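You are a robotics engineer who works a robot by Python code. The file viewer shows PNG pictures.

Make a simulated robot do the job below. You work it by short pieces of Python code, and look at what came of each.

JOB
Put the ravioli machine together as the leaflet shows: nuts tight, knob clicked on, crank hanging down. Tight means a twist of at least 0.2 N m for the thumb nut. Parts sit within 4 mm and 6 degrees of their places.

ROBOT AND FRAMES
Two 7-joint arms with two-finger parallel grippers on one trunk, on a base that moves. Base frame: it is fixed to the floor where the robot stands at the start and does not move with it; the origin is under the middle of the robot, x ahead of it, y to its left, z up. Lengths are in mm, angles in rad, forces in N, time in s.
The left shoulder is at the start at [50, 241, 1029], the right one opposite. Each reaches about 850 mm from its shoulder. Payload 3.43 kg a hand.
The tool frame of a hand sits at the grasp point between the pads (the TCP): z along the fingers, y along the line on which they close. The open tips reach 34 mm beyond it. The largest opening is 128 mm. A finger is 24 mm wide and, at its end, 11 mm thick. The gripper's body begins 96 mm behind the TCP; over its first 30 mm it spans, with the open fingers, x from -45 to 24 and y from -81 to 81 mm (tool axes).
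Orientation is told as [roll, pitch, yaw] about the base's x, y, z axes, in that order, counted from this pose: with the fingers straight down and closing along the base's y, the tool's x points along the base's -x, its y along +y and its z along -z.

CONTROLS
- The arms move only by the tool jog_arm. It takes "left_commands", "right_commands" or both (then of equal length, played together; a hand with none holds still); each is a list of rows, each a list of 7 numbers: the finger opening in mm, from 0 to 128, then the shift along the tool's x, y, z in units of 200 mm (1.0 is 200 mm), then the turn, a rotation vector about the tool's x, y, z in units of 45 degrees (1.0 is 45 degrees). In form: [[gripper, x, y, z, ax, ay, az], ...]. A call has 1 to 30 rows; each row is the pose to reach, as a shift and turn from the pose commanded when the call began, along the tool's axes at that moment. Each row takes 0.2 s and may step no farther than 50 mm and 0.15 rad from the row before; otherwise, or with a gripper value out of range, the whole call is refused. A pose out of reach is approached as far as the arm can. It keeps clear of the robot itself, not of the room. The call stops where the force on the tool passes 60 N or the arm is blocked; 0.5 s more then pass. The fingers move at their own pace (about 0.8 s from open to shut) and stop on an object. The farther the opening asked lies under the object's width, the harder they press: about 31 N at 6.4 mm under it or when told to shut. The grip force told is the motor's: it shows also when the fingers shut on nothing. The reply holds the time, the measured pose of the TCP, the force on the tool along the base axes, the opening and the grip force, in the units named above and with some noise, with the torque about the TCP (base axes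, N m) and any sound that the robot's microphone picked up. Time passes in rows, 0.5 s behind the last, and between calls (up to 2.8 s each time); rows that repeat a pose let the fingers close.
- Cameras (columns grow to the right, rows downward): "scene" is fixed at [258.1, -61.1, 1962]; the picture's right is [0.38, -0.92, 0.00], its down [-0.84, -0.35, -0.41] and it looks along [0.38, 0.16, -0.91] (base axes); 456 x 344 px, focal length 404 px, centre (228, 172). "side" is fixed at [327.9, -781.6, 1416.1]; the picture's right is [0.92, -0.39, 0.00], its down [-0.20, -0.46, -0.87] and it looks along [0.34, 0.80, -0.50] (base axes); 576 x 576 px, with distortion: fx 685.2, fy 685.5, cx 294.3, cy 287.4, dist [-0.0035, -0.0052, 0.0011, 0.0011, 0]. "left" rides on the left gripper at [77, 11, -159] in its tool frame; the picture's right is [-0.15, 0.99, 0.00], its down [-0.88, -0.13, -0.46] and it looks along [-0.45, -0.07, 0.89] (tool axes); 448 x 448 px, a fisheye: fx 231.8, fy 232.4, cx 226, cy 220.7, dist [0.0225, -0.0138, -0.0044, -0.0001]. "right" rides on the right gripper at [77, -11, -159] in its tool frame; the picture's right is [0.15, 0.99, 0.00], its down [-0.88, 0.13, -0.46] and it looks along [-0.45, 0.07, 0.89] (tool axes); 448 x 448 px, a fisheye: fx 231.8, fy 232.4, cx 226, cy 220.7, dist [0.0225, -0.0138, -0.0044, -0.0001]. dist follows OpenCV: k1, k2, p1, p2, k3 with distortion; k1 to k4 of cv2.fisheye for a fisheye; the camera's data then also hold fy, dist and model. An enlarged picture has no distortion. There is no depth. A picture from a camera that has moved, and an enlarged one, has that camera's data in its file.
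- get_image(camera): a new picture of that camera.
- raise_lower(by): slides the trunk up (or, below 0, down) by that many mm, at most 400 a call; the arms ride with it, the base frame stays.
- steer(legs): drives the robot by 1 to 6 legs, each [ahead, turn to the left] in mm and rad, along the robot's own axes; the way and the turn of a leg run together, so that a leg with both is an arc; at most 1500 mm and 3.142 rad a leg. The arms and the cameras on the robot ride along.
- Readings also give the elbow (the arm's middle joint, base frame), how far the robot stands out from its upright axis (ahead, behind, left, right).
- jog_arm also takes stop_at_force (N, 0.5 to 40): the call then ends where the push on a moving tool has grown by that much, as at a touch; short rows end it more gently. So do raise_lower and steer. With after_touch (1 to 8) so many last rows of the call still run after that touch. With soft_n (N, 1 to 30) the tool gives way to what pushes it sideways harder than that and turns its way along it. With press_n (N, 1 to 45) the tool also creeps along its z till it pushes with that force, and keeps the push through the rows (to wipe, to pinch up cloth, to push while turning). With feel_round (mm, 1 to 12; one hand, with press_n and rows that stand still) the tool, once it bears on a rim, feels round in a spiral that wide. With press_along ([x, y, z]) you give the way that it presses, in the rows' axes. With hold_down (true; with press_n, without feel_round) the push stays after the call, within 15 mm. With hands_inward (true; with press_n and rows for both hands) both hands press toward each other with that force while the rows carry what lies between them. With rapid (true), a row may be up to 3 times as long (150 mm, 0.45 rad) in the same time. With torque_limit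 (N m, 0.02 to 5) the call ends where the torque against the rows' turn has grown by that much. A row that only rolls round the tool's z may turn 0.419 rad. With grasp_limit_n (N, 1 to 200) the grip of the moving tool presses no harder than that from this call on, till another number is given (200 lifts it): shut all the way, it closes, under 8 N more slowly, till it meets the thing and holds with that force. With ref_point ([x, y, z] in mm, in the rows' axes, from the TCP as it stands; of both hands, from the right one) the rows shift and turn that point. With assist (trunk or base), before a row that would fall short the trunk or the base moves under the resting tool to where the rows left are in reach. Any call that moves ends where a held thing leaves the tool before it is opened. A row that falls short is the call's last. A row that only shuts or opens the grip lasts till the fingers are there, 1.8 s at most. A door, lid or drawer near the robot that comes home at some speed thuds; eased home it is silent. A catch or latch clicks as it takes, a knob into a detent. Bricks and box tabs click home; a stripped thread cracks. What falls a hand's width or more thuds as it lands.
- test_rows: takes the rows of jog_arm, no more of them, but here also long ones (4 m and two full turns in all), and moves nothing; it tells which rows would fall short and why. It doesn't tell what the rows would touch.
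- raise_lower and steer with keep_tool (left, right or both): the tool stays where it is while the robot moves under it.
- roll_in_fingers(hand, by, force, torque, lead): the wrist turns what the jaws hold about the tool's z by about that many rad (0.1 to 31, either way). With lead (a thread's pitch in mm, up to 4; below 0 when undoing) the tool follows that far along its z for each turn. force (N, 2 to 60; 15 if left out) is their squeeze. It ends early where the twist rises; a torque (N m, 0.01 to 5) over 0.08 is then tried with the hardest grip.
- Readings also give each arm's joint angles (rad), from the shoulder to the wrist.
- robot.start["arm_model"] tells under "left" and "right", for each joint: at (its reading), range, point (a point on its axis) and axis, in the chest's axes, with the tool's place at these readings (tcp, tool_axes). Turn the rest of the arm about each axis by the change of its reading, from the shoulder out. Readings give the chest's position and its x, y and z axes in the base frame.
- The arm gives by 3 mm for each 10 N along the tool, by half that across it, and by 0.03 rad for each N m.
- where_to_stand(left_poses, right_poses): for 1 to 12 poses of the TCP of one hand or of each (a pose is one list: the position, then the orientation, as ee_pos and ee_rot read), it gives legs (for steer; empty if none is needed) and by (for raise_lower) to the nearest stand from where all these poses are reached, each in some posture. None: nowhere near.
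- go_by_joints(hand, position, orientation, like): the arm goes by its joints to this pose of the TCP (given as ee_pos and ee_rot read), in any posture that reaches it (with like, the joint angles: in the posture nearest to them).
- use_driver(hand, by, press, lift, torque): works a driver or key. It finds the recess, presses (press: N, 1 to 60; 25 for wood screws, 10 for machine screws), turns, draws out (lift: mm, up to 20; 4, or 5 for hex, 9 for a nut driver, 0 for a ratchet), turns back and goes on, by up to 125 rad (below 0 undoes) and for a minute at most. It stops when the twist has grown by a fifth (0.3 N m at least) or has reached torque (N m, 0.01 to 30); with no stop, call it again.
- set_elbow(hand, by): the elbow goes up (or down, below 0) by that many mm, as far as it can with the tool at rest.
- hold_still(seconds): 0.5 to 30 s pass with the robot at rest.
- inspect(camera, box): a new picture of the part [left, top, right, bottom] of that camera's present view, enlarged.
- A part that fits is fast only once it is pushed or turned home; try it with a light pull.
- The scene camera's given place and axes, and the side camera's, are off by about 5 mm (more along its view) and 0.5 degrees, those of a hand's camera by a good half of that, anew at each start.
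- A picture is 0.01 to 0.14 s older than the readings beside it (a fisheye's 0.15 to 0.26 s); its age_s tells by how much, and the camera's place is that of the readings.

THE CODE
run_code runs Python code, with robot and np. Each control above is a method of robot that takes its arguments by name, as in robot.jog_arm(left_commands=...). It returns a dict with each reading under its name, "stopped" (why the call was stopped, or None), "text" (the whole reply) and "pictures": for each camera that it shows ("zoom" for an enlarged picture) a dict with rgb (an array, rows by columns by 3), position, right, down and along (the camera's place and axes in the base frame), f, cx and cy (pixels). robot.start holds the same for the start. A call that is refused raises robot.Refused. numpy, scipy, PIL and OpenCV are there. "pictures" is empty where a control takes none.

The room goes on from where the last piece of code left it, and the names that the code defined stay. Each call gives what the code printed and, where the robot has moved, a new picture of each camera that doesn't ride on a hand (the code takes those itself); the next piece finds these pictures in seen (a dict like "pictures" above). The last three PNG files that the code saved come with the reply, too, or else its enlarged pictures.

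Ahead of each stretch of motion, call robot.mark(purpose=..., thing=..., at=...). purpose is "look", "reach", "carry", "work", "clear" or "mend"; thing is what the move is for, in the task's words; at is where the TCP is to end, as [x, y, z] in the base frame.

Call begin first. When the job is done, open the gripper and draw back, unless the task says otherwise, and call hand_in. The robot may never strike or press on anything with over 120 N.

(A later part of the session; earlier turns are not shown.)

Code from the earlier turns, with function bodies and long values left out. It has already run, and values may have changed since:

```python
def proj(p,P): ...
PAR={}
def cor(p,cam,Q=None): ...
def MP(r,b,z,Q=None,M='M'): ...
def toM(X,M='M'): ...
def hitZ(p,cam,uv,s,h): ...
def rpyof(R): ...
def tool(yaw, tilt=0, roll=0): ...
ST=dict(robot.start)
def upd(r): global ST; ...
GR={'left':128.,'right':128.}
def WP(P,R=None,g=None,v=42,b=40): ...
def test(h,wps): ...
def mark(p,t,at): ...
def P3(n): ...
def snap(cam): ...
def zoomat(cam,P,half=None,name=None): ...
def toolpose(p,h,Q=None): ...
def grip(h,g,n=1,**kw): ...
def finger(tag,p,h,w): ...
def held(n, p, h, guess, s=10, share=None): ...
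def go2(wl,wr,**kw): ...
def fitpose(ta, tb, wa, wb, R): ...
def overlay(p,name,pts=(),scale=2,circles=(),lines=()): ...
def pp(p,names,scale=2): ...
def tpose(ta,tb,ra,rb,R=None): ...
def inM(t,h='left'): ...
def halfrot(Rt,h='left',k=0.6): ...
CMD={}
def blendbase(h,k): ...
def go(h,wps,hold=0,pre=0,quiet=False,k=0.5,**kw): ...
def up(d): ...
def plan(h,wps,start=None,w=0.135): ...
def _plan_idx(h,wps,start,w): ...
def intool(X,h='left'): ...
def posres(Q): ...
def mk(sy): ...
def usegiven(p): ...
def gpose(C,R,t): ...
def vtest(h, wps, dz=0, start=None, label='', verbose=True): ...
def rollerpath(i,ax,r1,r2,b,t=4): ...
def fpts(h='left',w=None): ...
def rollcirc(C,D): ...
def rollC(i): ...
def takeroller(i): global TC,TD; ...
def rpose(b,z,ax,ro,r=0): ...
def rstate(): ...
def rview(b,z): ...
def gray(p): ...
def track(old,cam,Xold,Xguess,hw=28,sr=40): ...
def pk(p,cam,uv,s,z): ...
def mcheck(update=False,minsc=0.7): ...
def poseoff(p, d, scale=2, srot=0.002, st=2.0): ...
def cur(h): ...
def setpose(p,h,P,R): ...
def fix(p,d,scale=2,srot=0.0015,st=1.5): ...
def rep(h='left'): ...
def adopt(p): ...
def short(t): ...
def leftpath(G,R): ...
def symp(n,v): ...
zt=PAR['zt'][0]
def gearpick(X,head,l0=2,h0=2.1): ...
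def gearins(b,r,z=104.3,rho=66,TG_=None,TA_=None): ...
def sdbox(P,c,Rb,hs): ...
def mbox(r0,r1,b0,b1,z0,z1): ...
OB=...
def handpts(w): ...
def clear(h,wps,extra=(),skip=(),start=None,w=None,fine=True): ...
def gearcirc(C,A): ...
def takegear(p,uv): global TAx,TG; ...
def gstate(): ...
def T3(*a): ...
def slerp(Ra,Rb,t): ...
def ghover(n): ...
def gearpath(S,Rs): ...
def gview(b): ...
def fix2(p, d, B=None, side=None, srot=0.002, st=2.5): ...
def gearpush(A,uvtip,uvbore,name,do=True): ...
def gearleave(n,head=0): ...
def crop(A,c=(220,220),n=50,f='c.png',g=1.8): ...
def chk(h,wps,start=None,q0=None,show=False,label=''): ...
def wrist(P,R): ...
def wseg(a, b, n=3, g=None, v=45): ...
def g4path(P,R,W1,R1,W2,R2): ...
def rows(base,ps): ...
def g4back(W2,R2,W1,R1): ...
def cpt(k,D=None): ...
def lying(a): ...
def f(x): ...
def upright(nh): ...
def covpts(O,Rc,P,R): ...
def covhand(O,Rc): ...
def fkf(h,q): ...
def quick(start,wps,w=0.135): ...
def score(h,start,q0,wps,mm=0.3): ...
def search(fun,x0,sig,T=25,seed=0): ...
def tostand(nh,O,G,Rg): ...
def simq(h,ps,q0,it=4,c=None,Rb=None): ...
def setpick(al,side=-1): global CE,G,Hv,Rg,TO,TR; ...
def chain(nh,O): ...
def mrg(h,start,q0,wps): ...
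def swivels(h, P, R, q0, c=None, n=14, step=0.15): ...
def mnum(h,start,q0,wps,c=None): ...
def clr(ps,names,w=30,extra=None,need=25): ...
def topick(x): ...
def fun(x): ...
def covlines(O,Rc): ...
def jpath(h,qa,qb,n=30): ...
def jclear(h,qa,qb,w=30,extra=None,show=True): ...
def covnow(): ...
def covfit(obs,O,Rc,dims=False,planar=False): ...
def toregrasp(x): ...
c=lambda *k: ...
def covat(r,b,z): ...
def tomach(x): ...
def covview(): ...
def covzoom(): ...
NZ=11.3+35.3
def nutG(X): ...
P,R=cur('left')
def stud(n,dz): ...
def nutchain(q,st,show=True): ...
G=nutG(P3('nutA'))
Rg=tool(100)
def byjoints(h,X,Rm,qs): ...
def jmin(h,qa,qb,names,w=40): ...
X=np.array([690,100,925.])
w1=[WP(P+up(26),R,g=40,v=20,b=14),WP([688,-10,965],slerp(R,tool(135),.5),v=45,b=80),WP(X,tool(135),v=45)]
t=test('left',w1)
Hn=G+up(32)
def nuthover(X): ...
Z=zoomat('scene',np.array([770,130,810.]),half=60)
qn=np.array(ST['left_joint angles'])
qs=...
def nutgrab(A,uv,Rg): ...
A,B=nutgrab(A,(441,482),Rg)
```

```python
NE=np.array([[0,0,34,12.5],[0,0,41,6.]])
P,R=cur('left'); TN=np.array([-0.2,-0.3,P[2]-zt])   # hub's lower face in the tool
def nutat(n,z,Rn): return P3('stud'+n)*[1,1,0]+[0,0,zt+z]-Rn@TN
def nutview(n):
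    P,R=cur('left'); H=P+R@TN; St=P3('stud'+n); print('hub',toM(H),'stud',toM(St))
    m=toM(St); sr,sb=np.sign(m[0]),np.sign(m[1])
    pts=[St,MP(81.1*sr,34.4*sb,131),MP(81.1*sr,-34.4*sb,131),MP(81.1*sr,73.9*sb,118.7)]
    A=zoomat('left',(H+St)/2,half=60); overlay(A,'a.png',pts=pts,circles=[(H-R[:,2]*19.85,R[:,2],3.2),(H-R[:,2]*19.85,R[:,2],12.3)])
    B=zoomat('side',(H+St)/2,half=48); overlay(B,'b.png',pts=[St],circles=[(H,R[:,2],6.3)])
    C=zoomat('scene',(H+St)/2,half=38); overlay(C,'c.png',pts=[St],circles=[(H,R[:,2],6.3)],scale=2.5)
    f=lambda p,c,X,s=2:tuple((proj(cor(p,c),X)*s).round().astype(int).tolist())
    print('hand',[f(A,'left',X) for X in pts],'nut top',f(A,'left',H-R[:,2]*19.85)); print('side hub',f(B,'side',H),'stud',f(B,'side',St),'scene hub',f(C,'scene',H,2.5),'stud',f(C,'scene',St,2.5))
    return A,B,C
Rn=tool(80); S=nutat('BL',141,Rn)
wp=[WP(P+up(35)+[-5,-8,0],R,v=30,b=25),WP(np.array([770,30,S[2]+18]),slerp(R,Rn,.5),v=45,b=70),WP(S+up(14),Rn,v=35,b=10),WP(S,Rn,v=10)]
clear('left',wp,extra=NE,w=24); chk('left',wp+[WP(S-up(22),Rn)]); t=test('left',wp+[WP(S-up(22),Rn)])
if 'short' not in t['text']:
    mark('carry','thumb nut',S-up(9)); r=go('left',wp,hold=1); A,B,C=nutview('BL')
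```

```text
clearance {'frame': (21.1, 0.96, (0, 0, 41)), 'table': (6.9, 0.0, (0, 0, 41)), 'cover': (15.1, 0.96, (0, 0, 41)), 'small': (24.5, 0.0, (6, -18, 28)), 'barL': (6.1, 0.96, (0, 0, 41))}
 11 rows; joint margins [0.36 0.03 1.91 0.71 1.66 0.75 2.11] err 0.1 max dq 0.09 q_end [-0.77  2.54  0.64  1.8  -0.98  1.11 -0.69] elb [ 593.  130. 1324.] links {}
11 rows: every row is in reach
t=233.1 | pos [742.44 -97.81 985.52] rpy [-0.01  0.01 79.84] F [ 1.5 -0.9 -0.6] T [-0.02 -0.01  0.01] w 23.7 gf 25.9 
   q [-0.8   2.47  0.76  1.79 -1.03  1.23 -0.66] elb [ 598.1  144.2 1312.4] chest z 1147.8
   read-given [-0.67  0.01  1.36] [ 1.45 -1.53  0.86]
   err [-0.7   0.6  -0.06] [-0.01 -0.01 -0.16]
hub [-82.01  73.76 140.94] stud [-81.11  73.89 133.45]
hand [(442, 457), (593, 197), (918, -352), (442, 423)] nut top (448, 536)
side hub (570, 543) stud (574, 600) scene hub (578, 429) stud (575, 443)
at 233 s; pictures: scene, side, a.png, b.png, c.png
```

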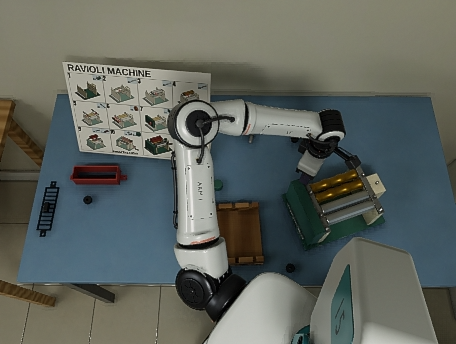

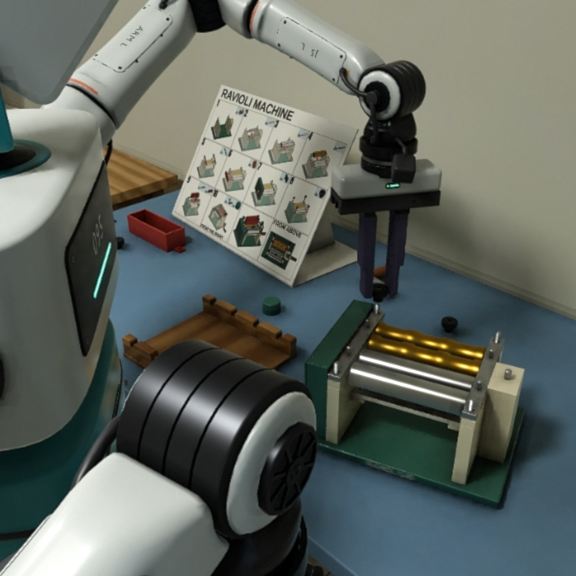

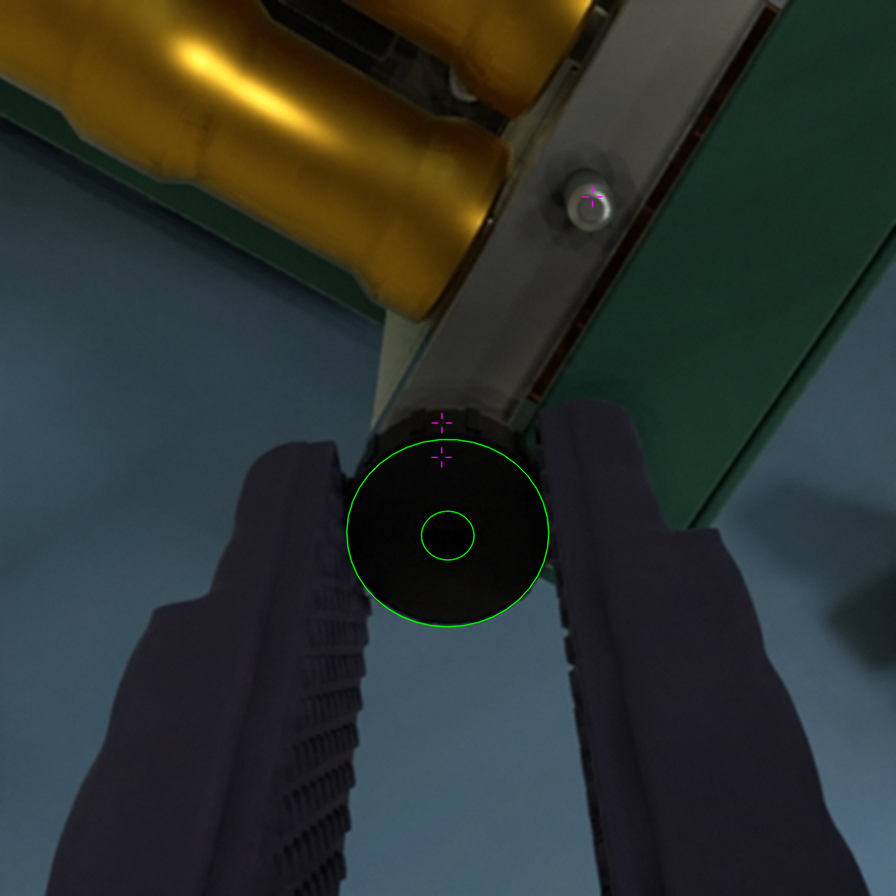

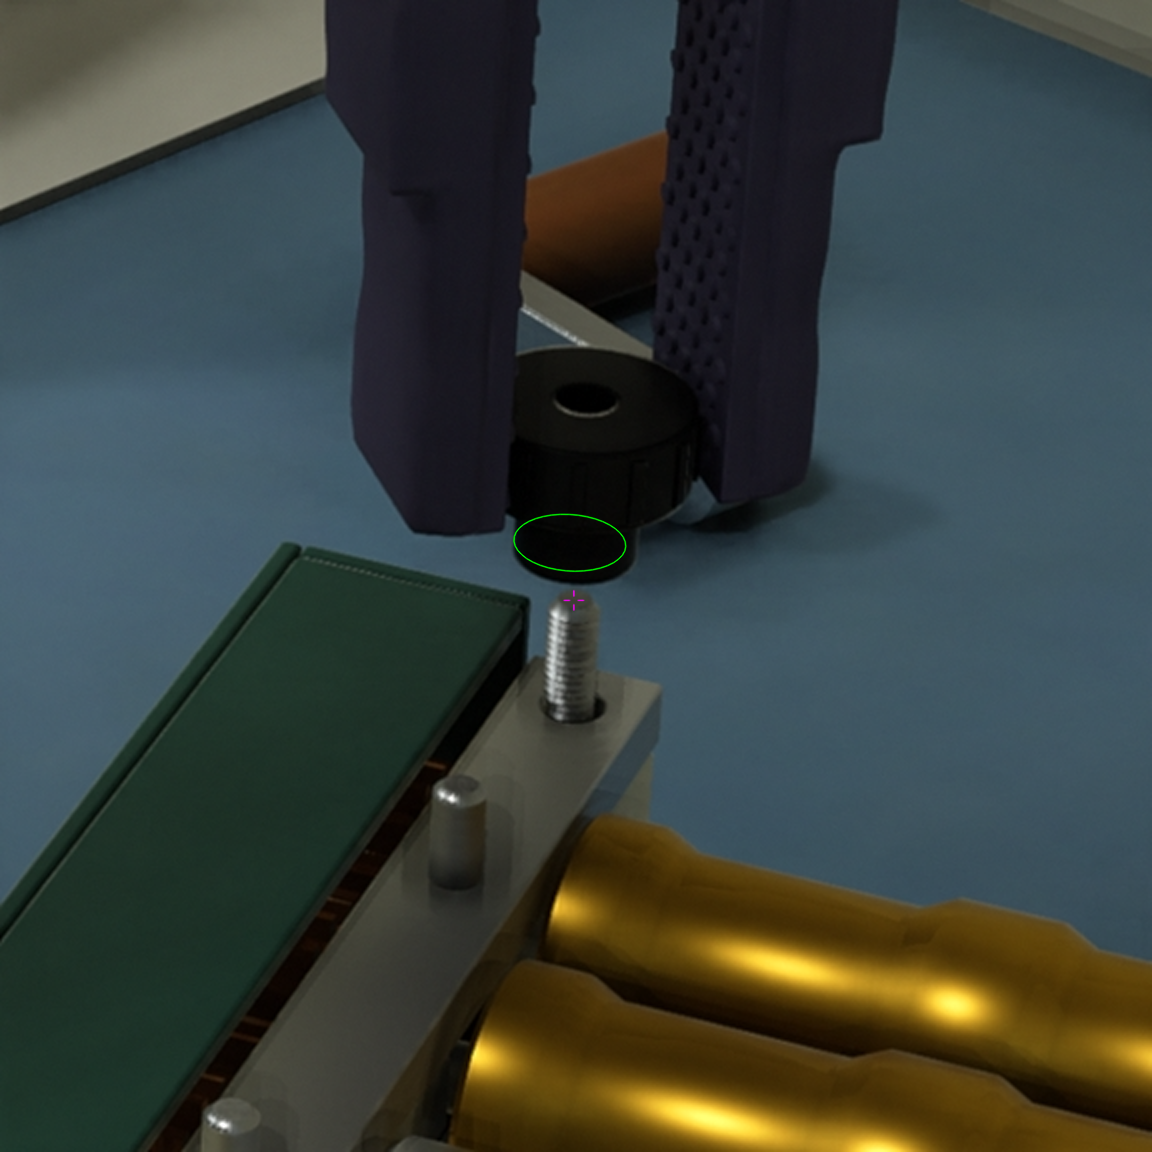

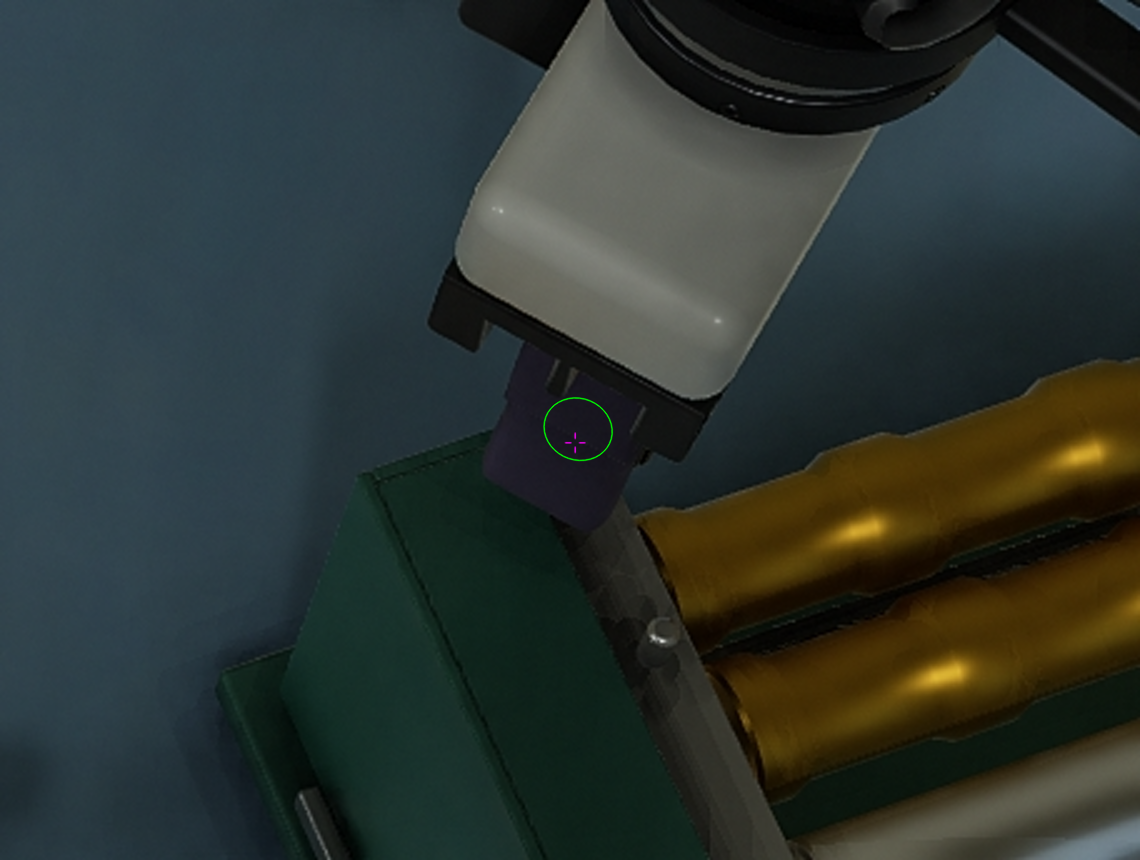

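```python
pin=T3((B,'side',(459,786),2),(C,'scene',(662,631),2.5)); print('pin',toM(pin))
print('side top pred',proj(cor(B,'side'),cur('left')[0]+cur('left')[1]@(TN-[0,0,19.85]))*2)
fix2(A,[(pin,(590,209))],B,[(TN,(574.5,553)),(TN-[0,0,19.85],(586,398))],st=1.5)
P,R=cur('left'); print('hub',toM(P+R@TN),'stud',toM(P3('studBL')))
```

```text
tri res ([0.006194492687777841, 0.006194492687777081],)
pin [-80.6   34.75 131.14]
side top pred [580.14 390.46]
pose fixed by (M) [ 0.96 -1.   -0.38] rot [-0.53  0.27 -0.2 ] res [ 0.34 -0.01  0.19 -1.1  -0.64  0.95]
hub [-81.04  72.73 140.56] stud [-81.11  73.89 133.45]
at 233 s; pictures: none, as the robot has not moved
```

```python
def nutdown(n,Rn,zend=124,f=4):
    mark('work','thumb nut (set it on the stud)',nutat(n,130,Rn))
    r=go('left',[WP(nutat(n,137,Rn),Rn,v=3,b=0),WP(nutat(n,zend,Rn),Rn,v=3)],k=1,stop_at_force=f); print(r['stopped']); return r
r=nutdown('BL',Rn); A,B,C=nutview('BL')
```

```text
t=234.8 | pos [744.2  -96.9  969.43] rpy [-0.03 -0.14 79.86] F [ 0.   0.5 -0.1] T [-0.03  0.    0.05] w 23.7 gf 26.4 
   q [-0.83  2.47  0.74  1.8  -1.06  1.19 -0.66] elb [ 600.6  143.3 1306.6] chest z 1147.8
   read-given [ 1.19 -0.2  -0.85] [-2.33 -0.4   0.3 ]
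   err [1.07 1.5  0.84] [ 0.13 -0.05 -0.14]
None
hub [-81.59  75.78 124.84] stud [-81.11  73.89 133.45]
hand [(452, 466), (616, 186), (977, -413), (452, 427)] nut top (448, 513)
side hub (571, 608) stud (574, 552) scene hub (561, 438) stud (575, 428)
at 235 s; pictures: scene, side, a.png, b.png, c.png
```

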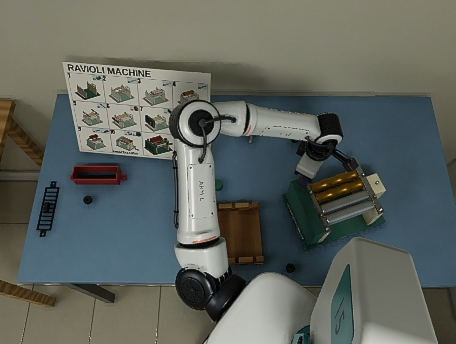

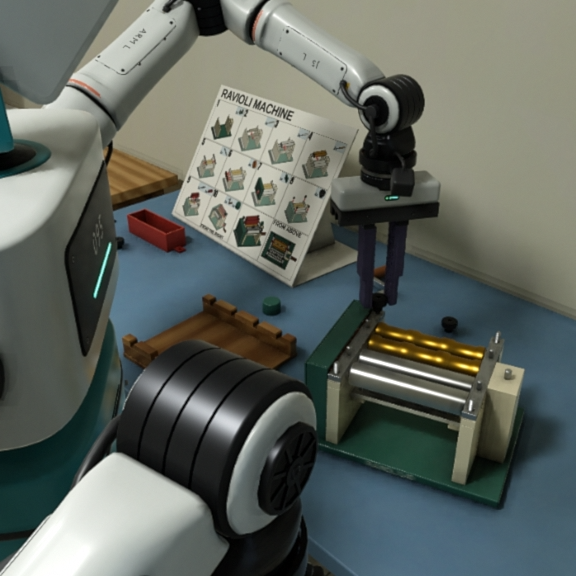

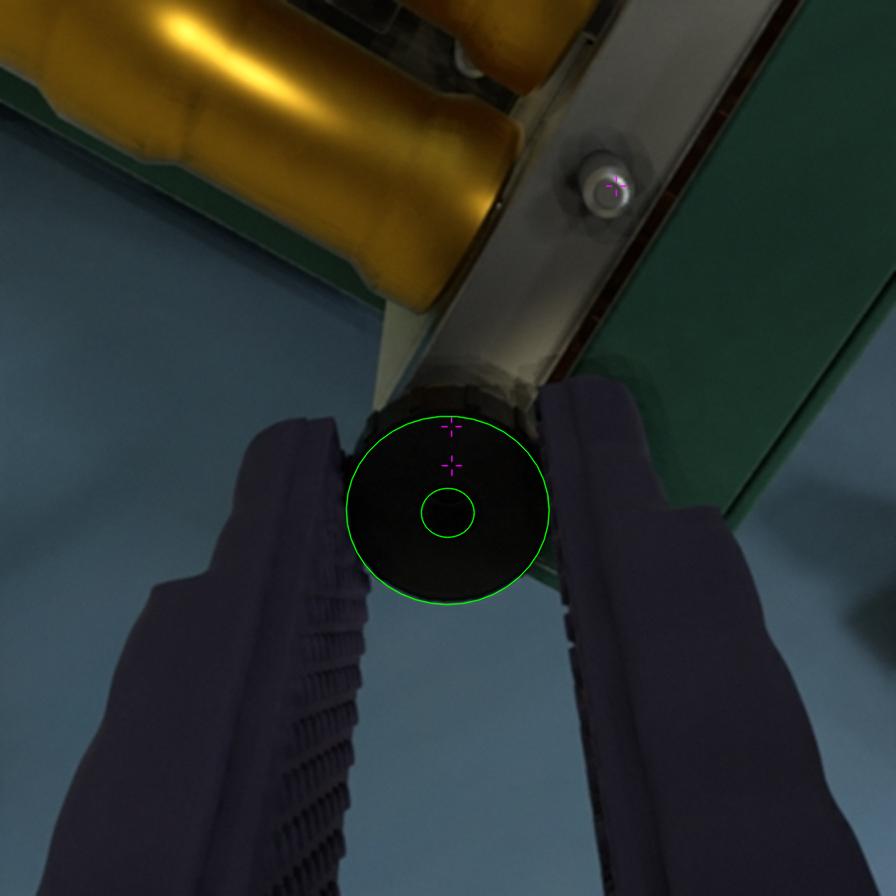

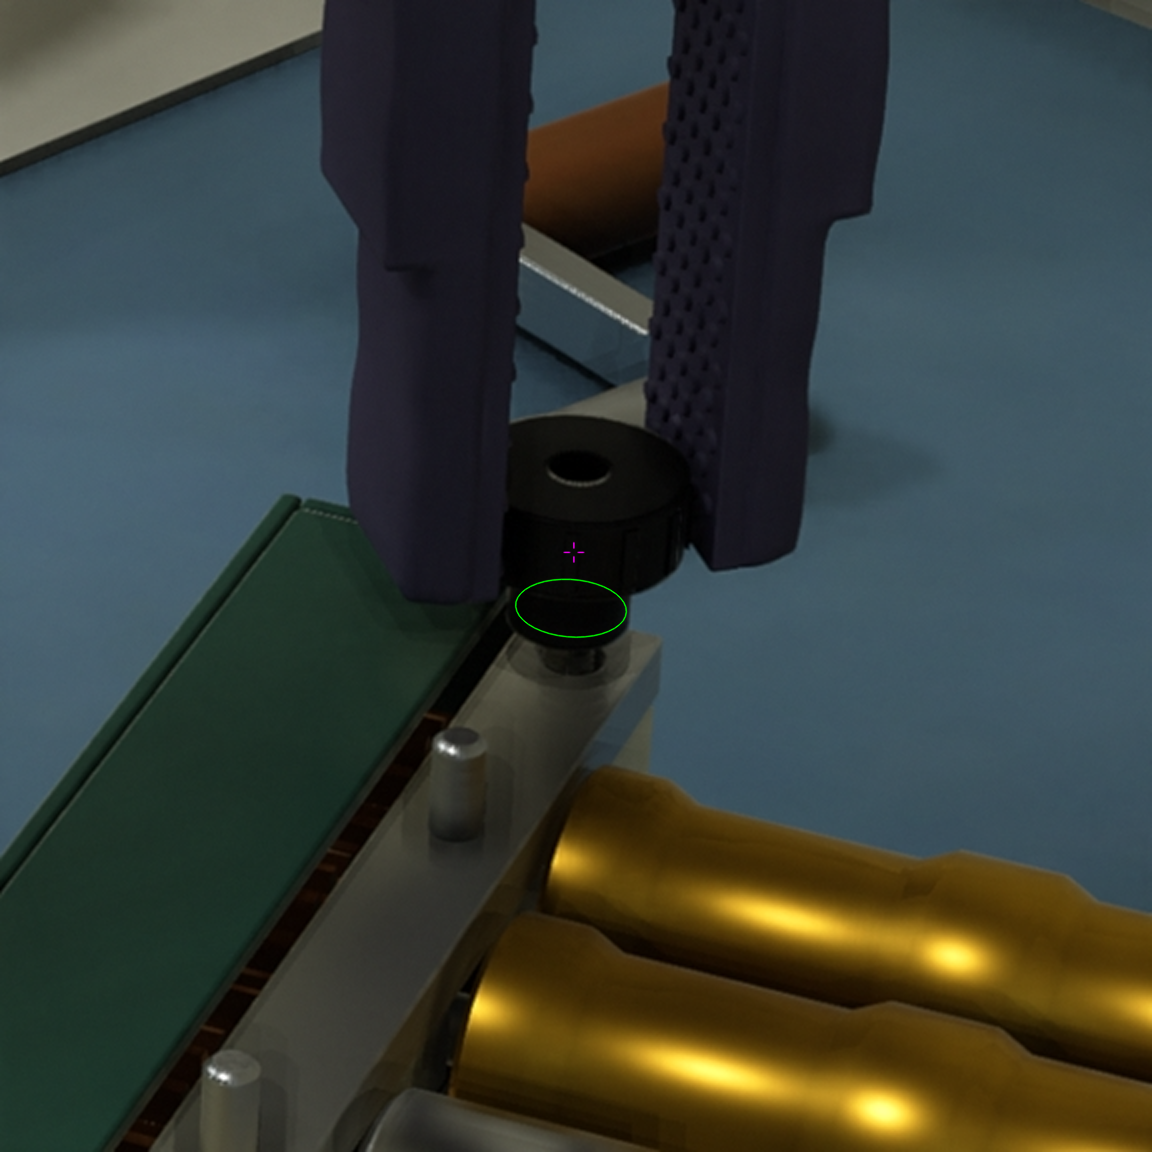

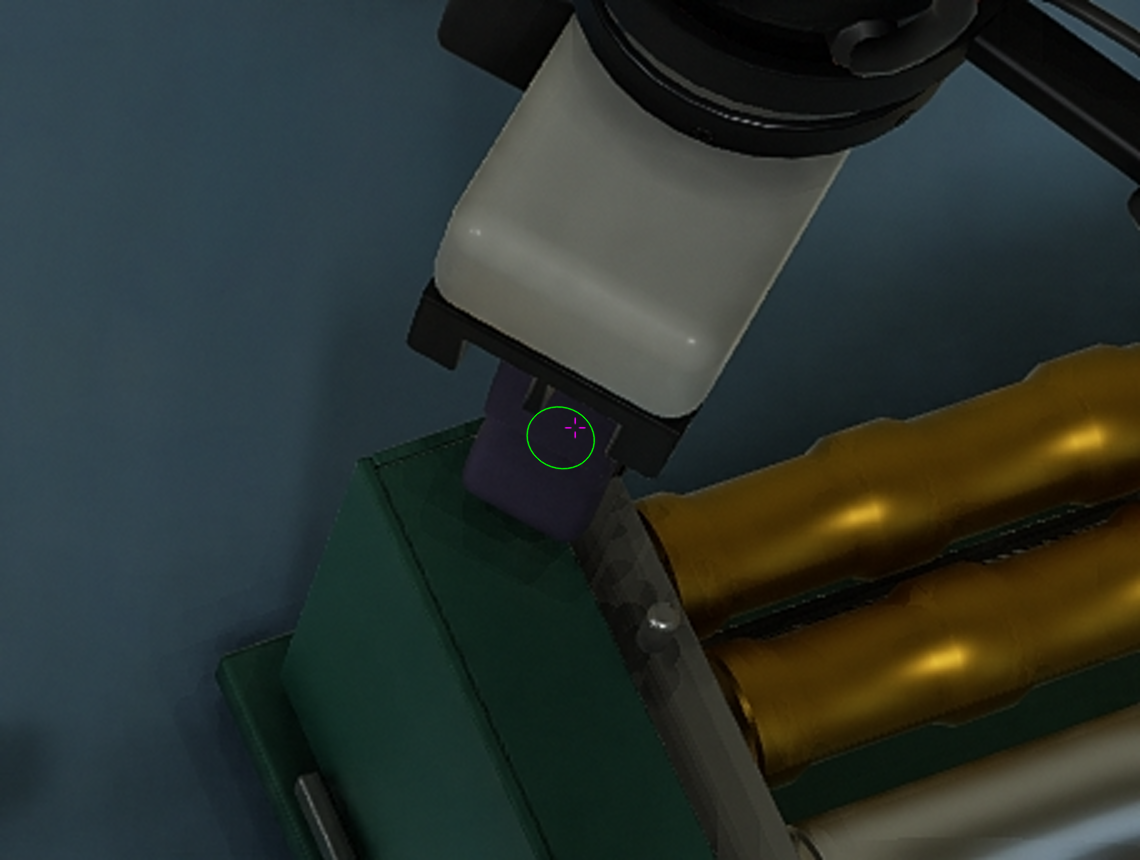

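```python
P,R=cur('left'); CB=CMD['left']
r=upd(robot.jog_arm(left_commands=[[15,0,0,d/200,0,0,0] for d in (1.5,3,4.5,6)],stop_at_force=3.5)); CMD.clear(); rep('left'); print(r['text'][-600:])
A,B,C=nutview('BL')
```

```text
t=236.0 | pos [743.55 -97.74 967.98] rpy [-0.17 -0.08 79.96] F [ 0.7 -0.1  0. ] T [ 0.04 -0.06  0.02] w 23.7 gf 26.0 
   q [-0.83  2.47  0.74  1.8  -1.06  1.19 -0.66] elb [ 600.6  143.3 1306.6] chest z 1147.8
   > stopped in row 3 (left hand): the force on the tool changed by as much as was asked; the commanded pose now lies on the row's line, as far along as the tool got
   read-given [-0.11  1.28  0.65] [-0.49  0.15 -2.42]
_grasp_force: 0.0
right_joint angles: [2.325, 1.618, -1.915, 2.447, -1.269, 1.855, -2.264]
right_elbow: [126.6, -727.5, 1149.5]
left joints allow a turn about the tool's z of: [2.443, -3.665]
trunk travel left (down, up): [-320.0, 81.0]
robot x, y, heading: [238.3, -189.8, -0.305]
stands out: [525.0, 280.0, 498.0, 615.0]
chest position: [237.9, -184.5, 1147.8]
chest axes: [[0.9538, -0.3003, 0.0], [0.3003, 0.9538, 0.0], [0.0, 0.0, 1.0]]
stopped in row 3 (left hand): the force on the tool changed by as much as was asked; the commanded pose now lies on the row's line, as far along as the tool got
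hub [-81.26  74.77 123.4 ] stud [-81.11  73.89 133.45]
hand [(450, 477), (615, 198), (979, -402), (450, 438)] nut top (448, 513)
side hub (570, 612) stud (574, 540) scene hub (563, 445) stud (575, 428)
at 236 s; pictures: scene, side, a.png, b.png, c.png
```

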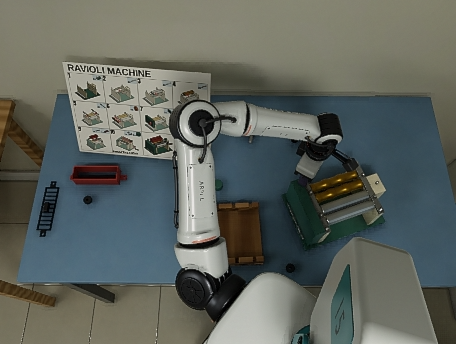

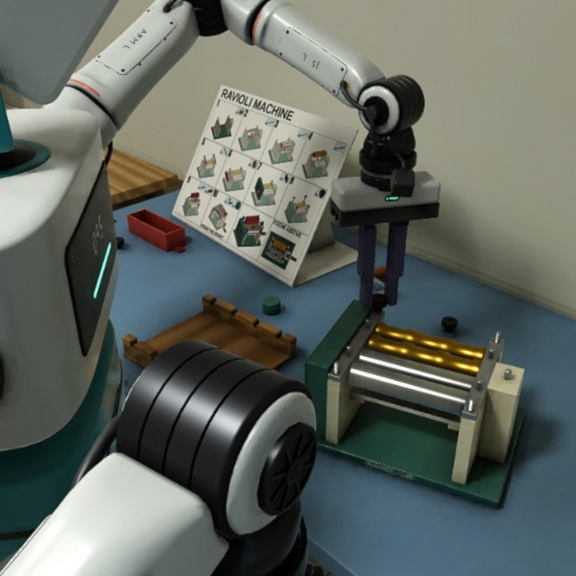

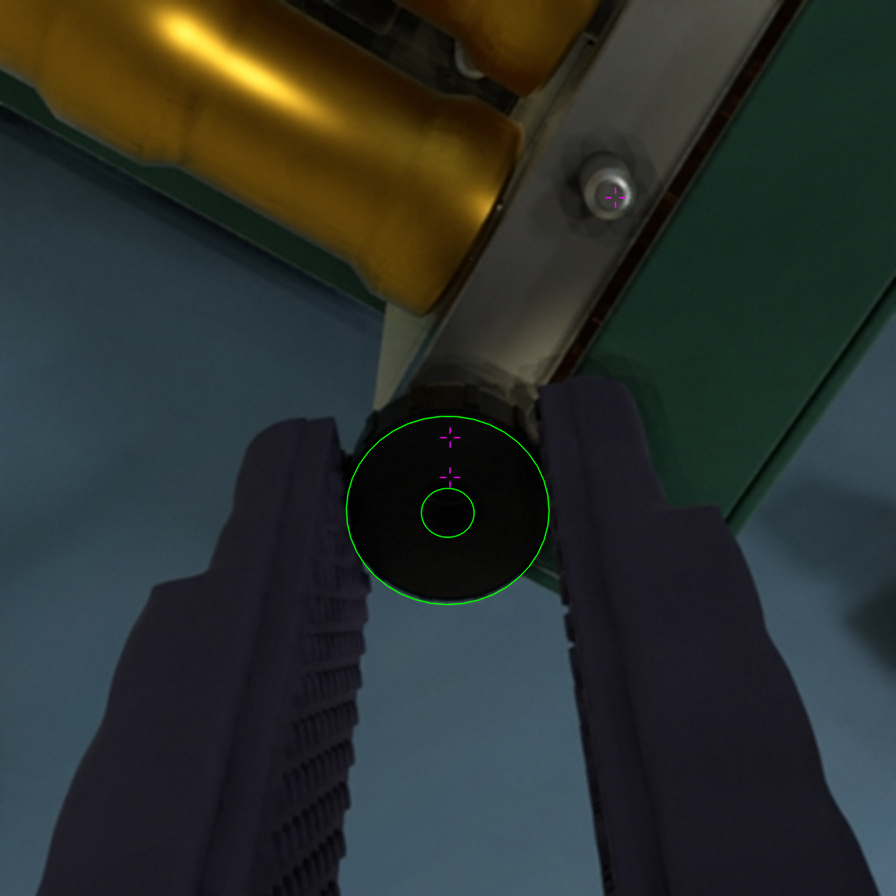

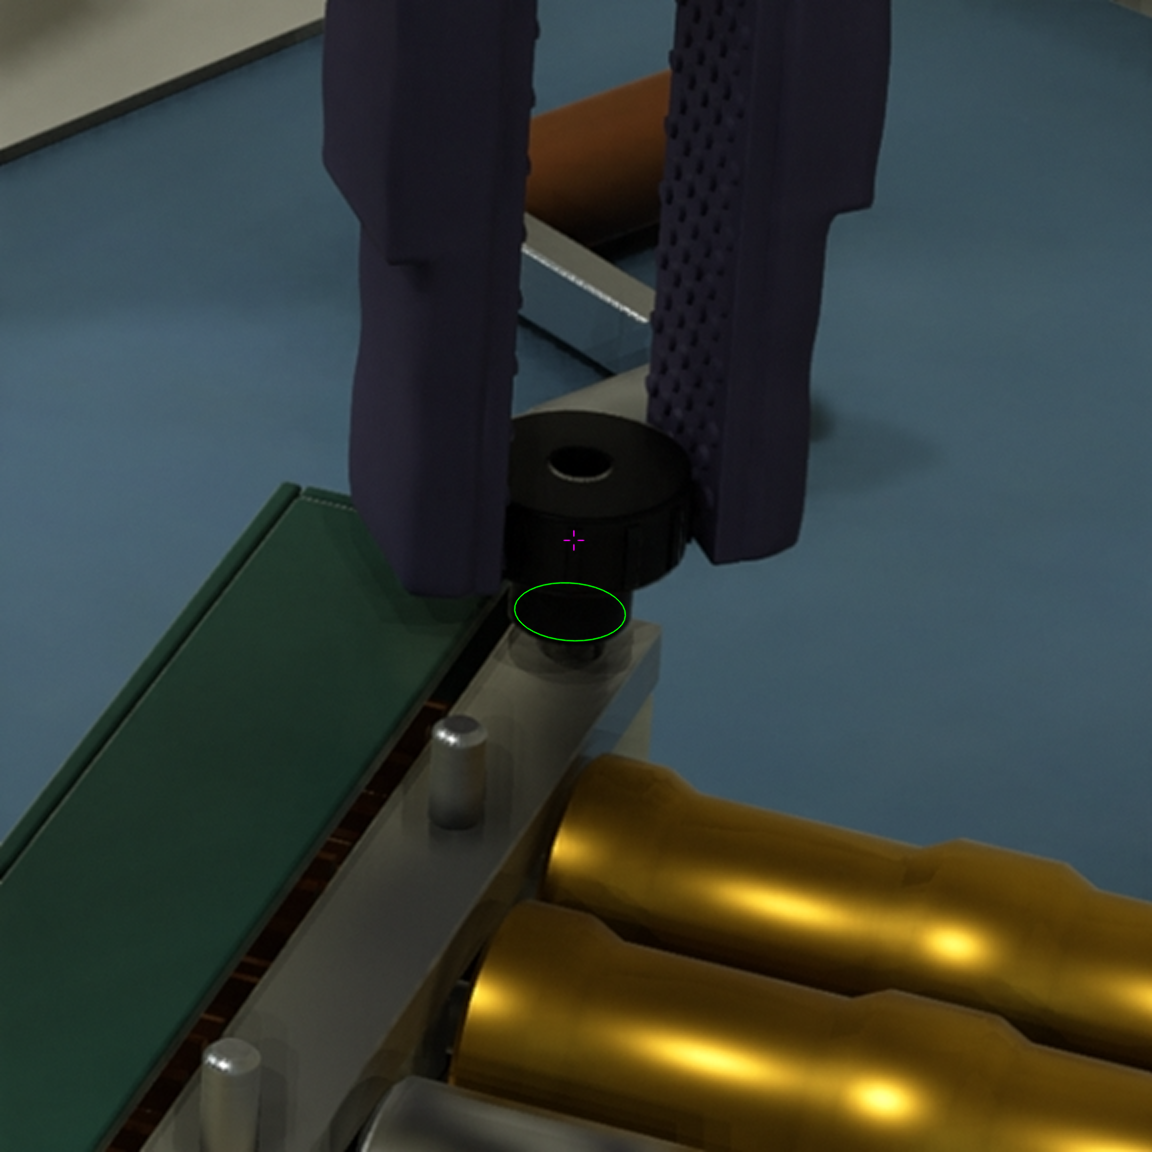

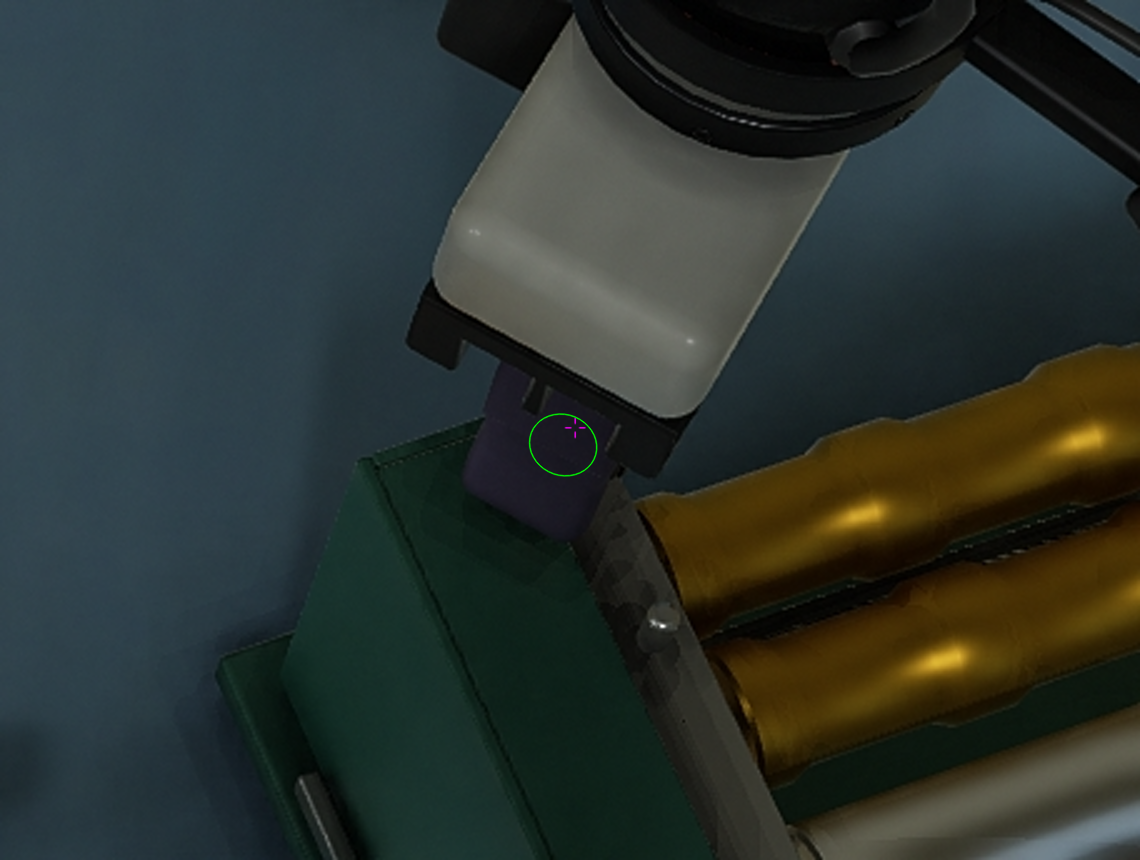

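```python
mark('work','thumb nut (screw it tight)',cur('left')[0]-up(4))
r=upd(robot.roll_in_fingers(hand='left',by=31,torque=0.3,lead=1.0)); CMD.clear(); print(r['text']); print({k:v for k,v in r.items() if k not in ('text','pictures') and not k.startswith(('left_','right_'))})
GR['left']=ST['left_width']
A,B,C=nutview('BL')
```

```text
time: 294.7
left_ee_pos: [745.7, -98.2, 965.0]
left_ee_rot: [-0.007, 0.007, -0.702]
left_contact_force: [0.8, 0.5, -0.2]
left_mean force: [-0.02, 0.16, -0.09]
left_wrist_torque: [0.04, 0.0, 0.02]
left_width: 37.8
left_grasp_force: 0.1
left_joint angles: [-0.913, 2.421, 0.852, 1.789, -1.124, 1.258, -2.723]
left_elbow: [608.8, 155.5, 1284.3]
right_ee_pos: [378.9, -589.1, 1000.5]
right_ee_rot: [0.0, -0.002, -0.307]
right_contact_force: [-0.2, -0.2, -0.5]
right_mean force: [0.02, -0.21, 0.03]
right_wrist_torque: [0.0, 0.02, 0.03]
right_width: 60.2
right_grasp_force: 0.1
right_joint angles: [2.327, 1.618, -1.913, 2.445, -1.269, 1.855, -2.264]
right_elbow: [128.9, -731.3, 1148.2]
trunk travel left (down, up): [-319.0, 82.0]
robot x, y, heading: [238.3, -189.8, -0.305]
stands out: [508.0, 280.0, 509.0, 615.0]
chest position: [237.9, -184.5, 1147.3]
chest axes: [[0.9538, -0.3003, 0.0], [0.3003, 0.9538, 0.0], [0.0, 0.0, 1.0]]
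fingers rolled: 17.802
strokes: 7
{'stopped': None, 'time': 294.7, 'trunk travel left (down, up)': [-319.0, 82.0], 'robot x, y, heading': [238.3, -189.8, -0.305], 'stands out': [508.0, 280.0, 509.0, 615.0], 'chest position': [237.9, -184.5, 1147.3], 'chest axes': [[0.9538, -0.3003, 0.0], [0.3003, 0.9538, 0.0], [0.0, 0.0, 1.0]], 'fingers rolled': 17.802, 'strokes': 7}
hub [-80.73  74.21 119.97] stud [-81.11  73.89 133.45]
hand [(444, 482), (132, 477), (-409, 481), (446, 442)] nut top (448, 505)
side hub (571, 629) stud (574, 528) scene hub (564, 439) stud (575, 413)
at 295 s; pictures: scene, side, a.png, b.png, c.png
```

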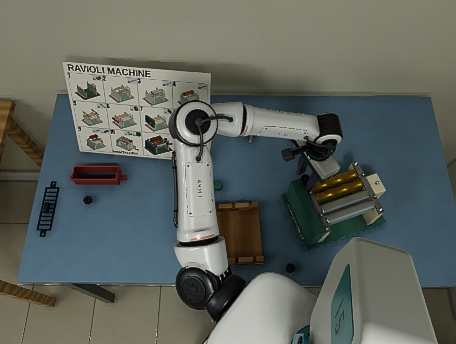

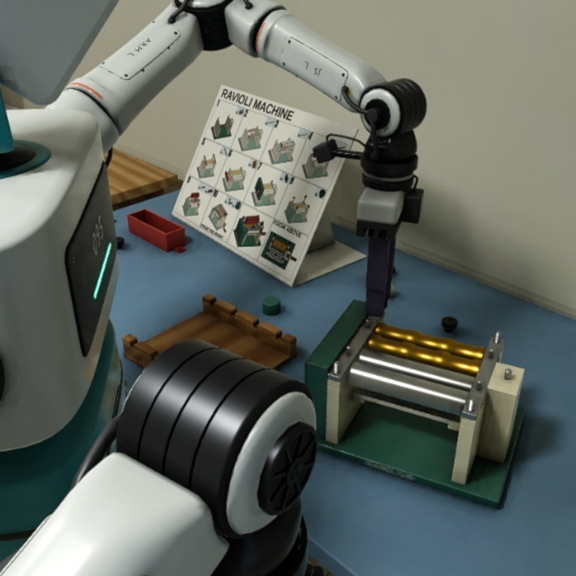

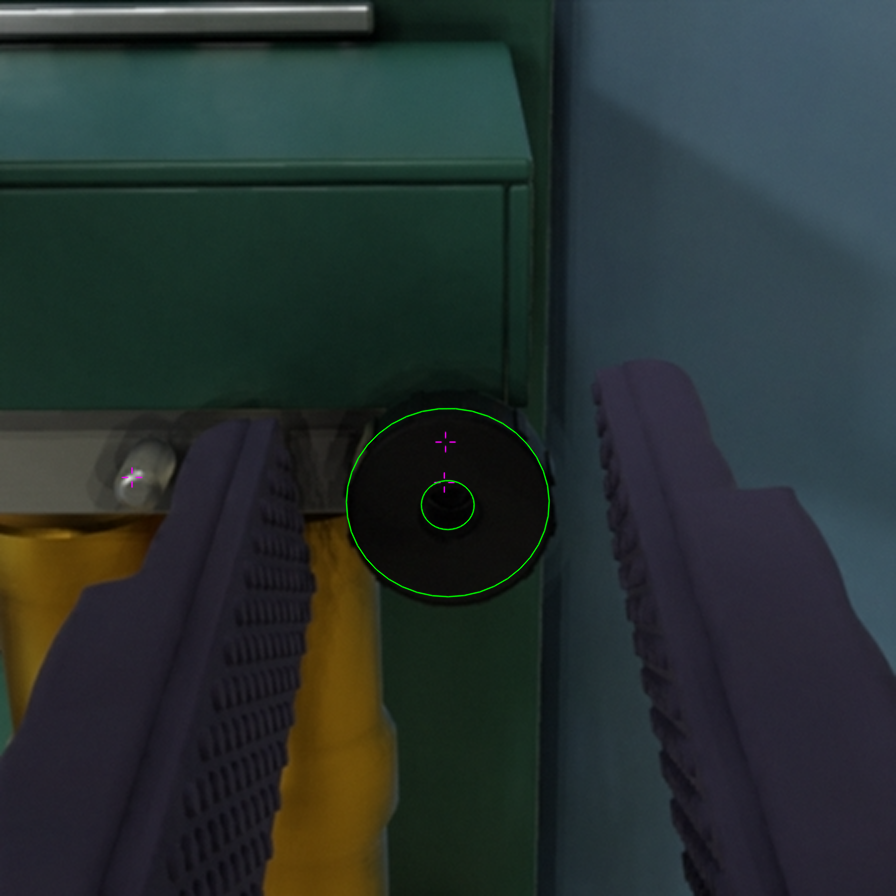

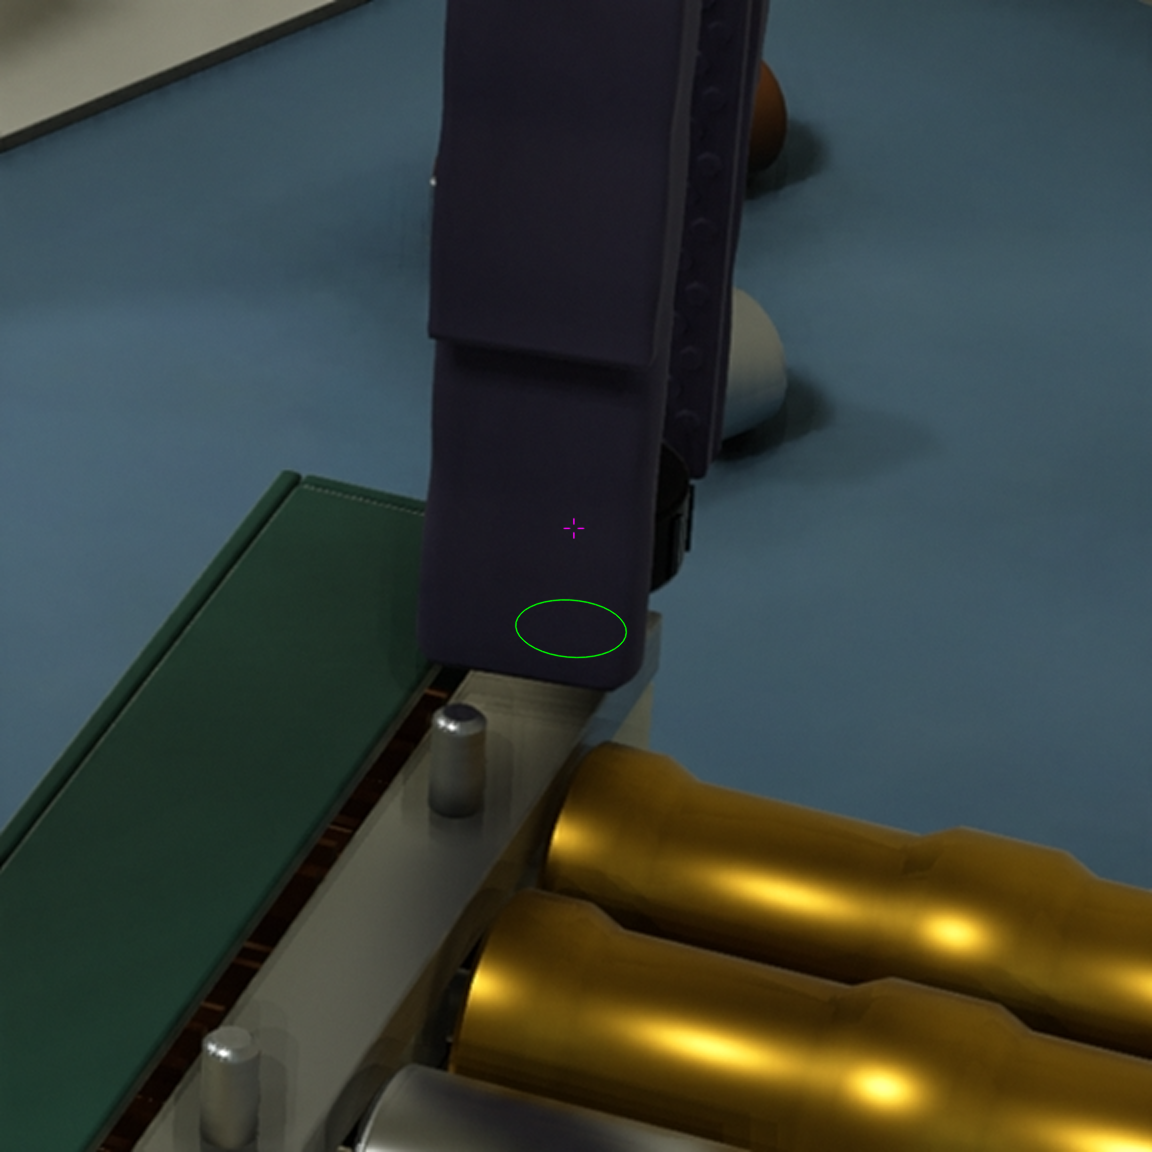

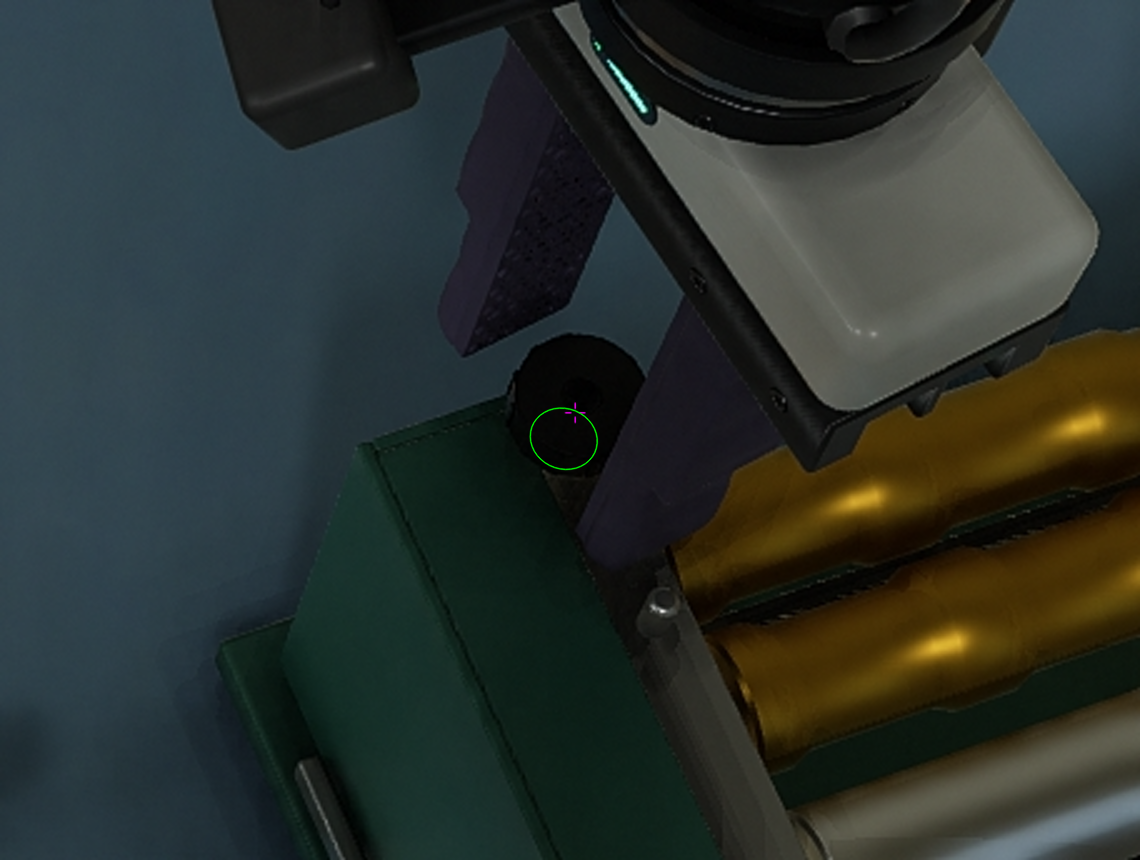

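```python
def roll(by=31,tq=0.3):
    t0=ST['time']; r=upd(robot.roll_in_fingers(hand='left',by=by,torque=tq,lead=1.0)); CMD.clear(); GR['left']=ST['left_width']; rep('left')
    print('  took %.0f s'%(ST['time']-t0),'|',r['text'][r['text'].find('fingers rolled'):],'| stopped:',r['stopped']); 
    print('  extra:',[l for l in r['text'].split('\n') if not l.startswith(('left_','right_','time','trunk','robot x','stands','chest','left joints'))]); print('  hub',toM(cur('left')[0]+cur('left')[1]@TN)); return r
r=roll()
B=zoomat('side',P3('studBL'),half=48,name='b.png'); mcheck()
```

```text
t=339.2 | pos [744.83 -98.86 963.23] rpy [ 0.11  0.94 -9.99] F [-0.6 -0.1  0.2] T [-0.02  0.01  0.  ] w 37.1 gf 0.0 
   q [-0.91  2.43  0.85  1.78 -1.11  1.26 -2.2 ] elb [ 606.8  150.6 1285. ] chest z 1147.3
   > fingers rolled: 8.727
   > strokes: 5
   > stopped: the twist at the wrist rose to the torque asked for
   read-given [-0.46 -0.88  1.14] [1.67 0.51 0.49]
  took 44 s | fingers rolled: 8.727
strokes: 5
stopped: the twist at the wrist rose to the torque asked for | stopped: the twist at the wrist rose to the torque asked for
  extra: ['fingers rolled: 8.727', 'strokes: 5', 'stopped: the twist at the wrist rose to the torque asked for']
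  hub [-80.06  74.   118.65]
[123. -28. 119.] sc=0.98 d=[-0.17 -0.01] | [ 89. -82. 100.] sc=0.97 d=[-0.2   0.07] | [-89. -82. 100.] sc=0.78 d=[-0.13  0.05] | [-81. -74. 134.] sc=0.57 d=[-0.3  -0.07] | [ 81.  74. 134.] sc=0.73 d=[-0.17  0.02] | [-81.  74. 134.] sc=0.38 d=[-4.64  1.93] | [123.  28. 119.] sc=0.99 d=[-0.21  0.08] | 
 frame shift [-0.09  0.16  0.  ] n 5
at 339 s; pictures: scene, side, b.png
```

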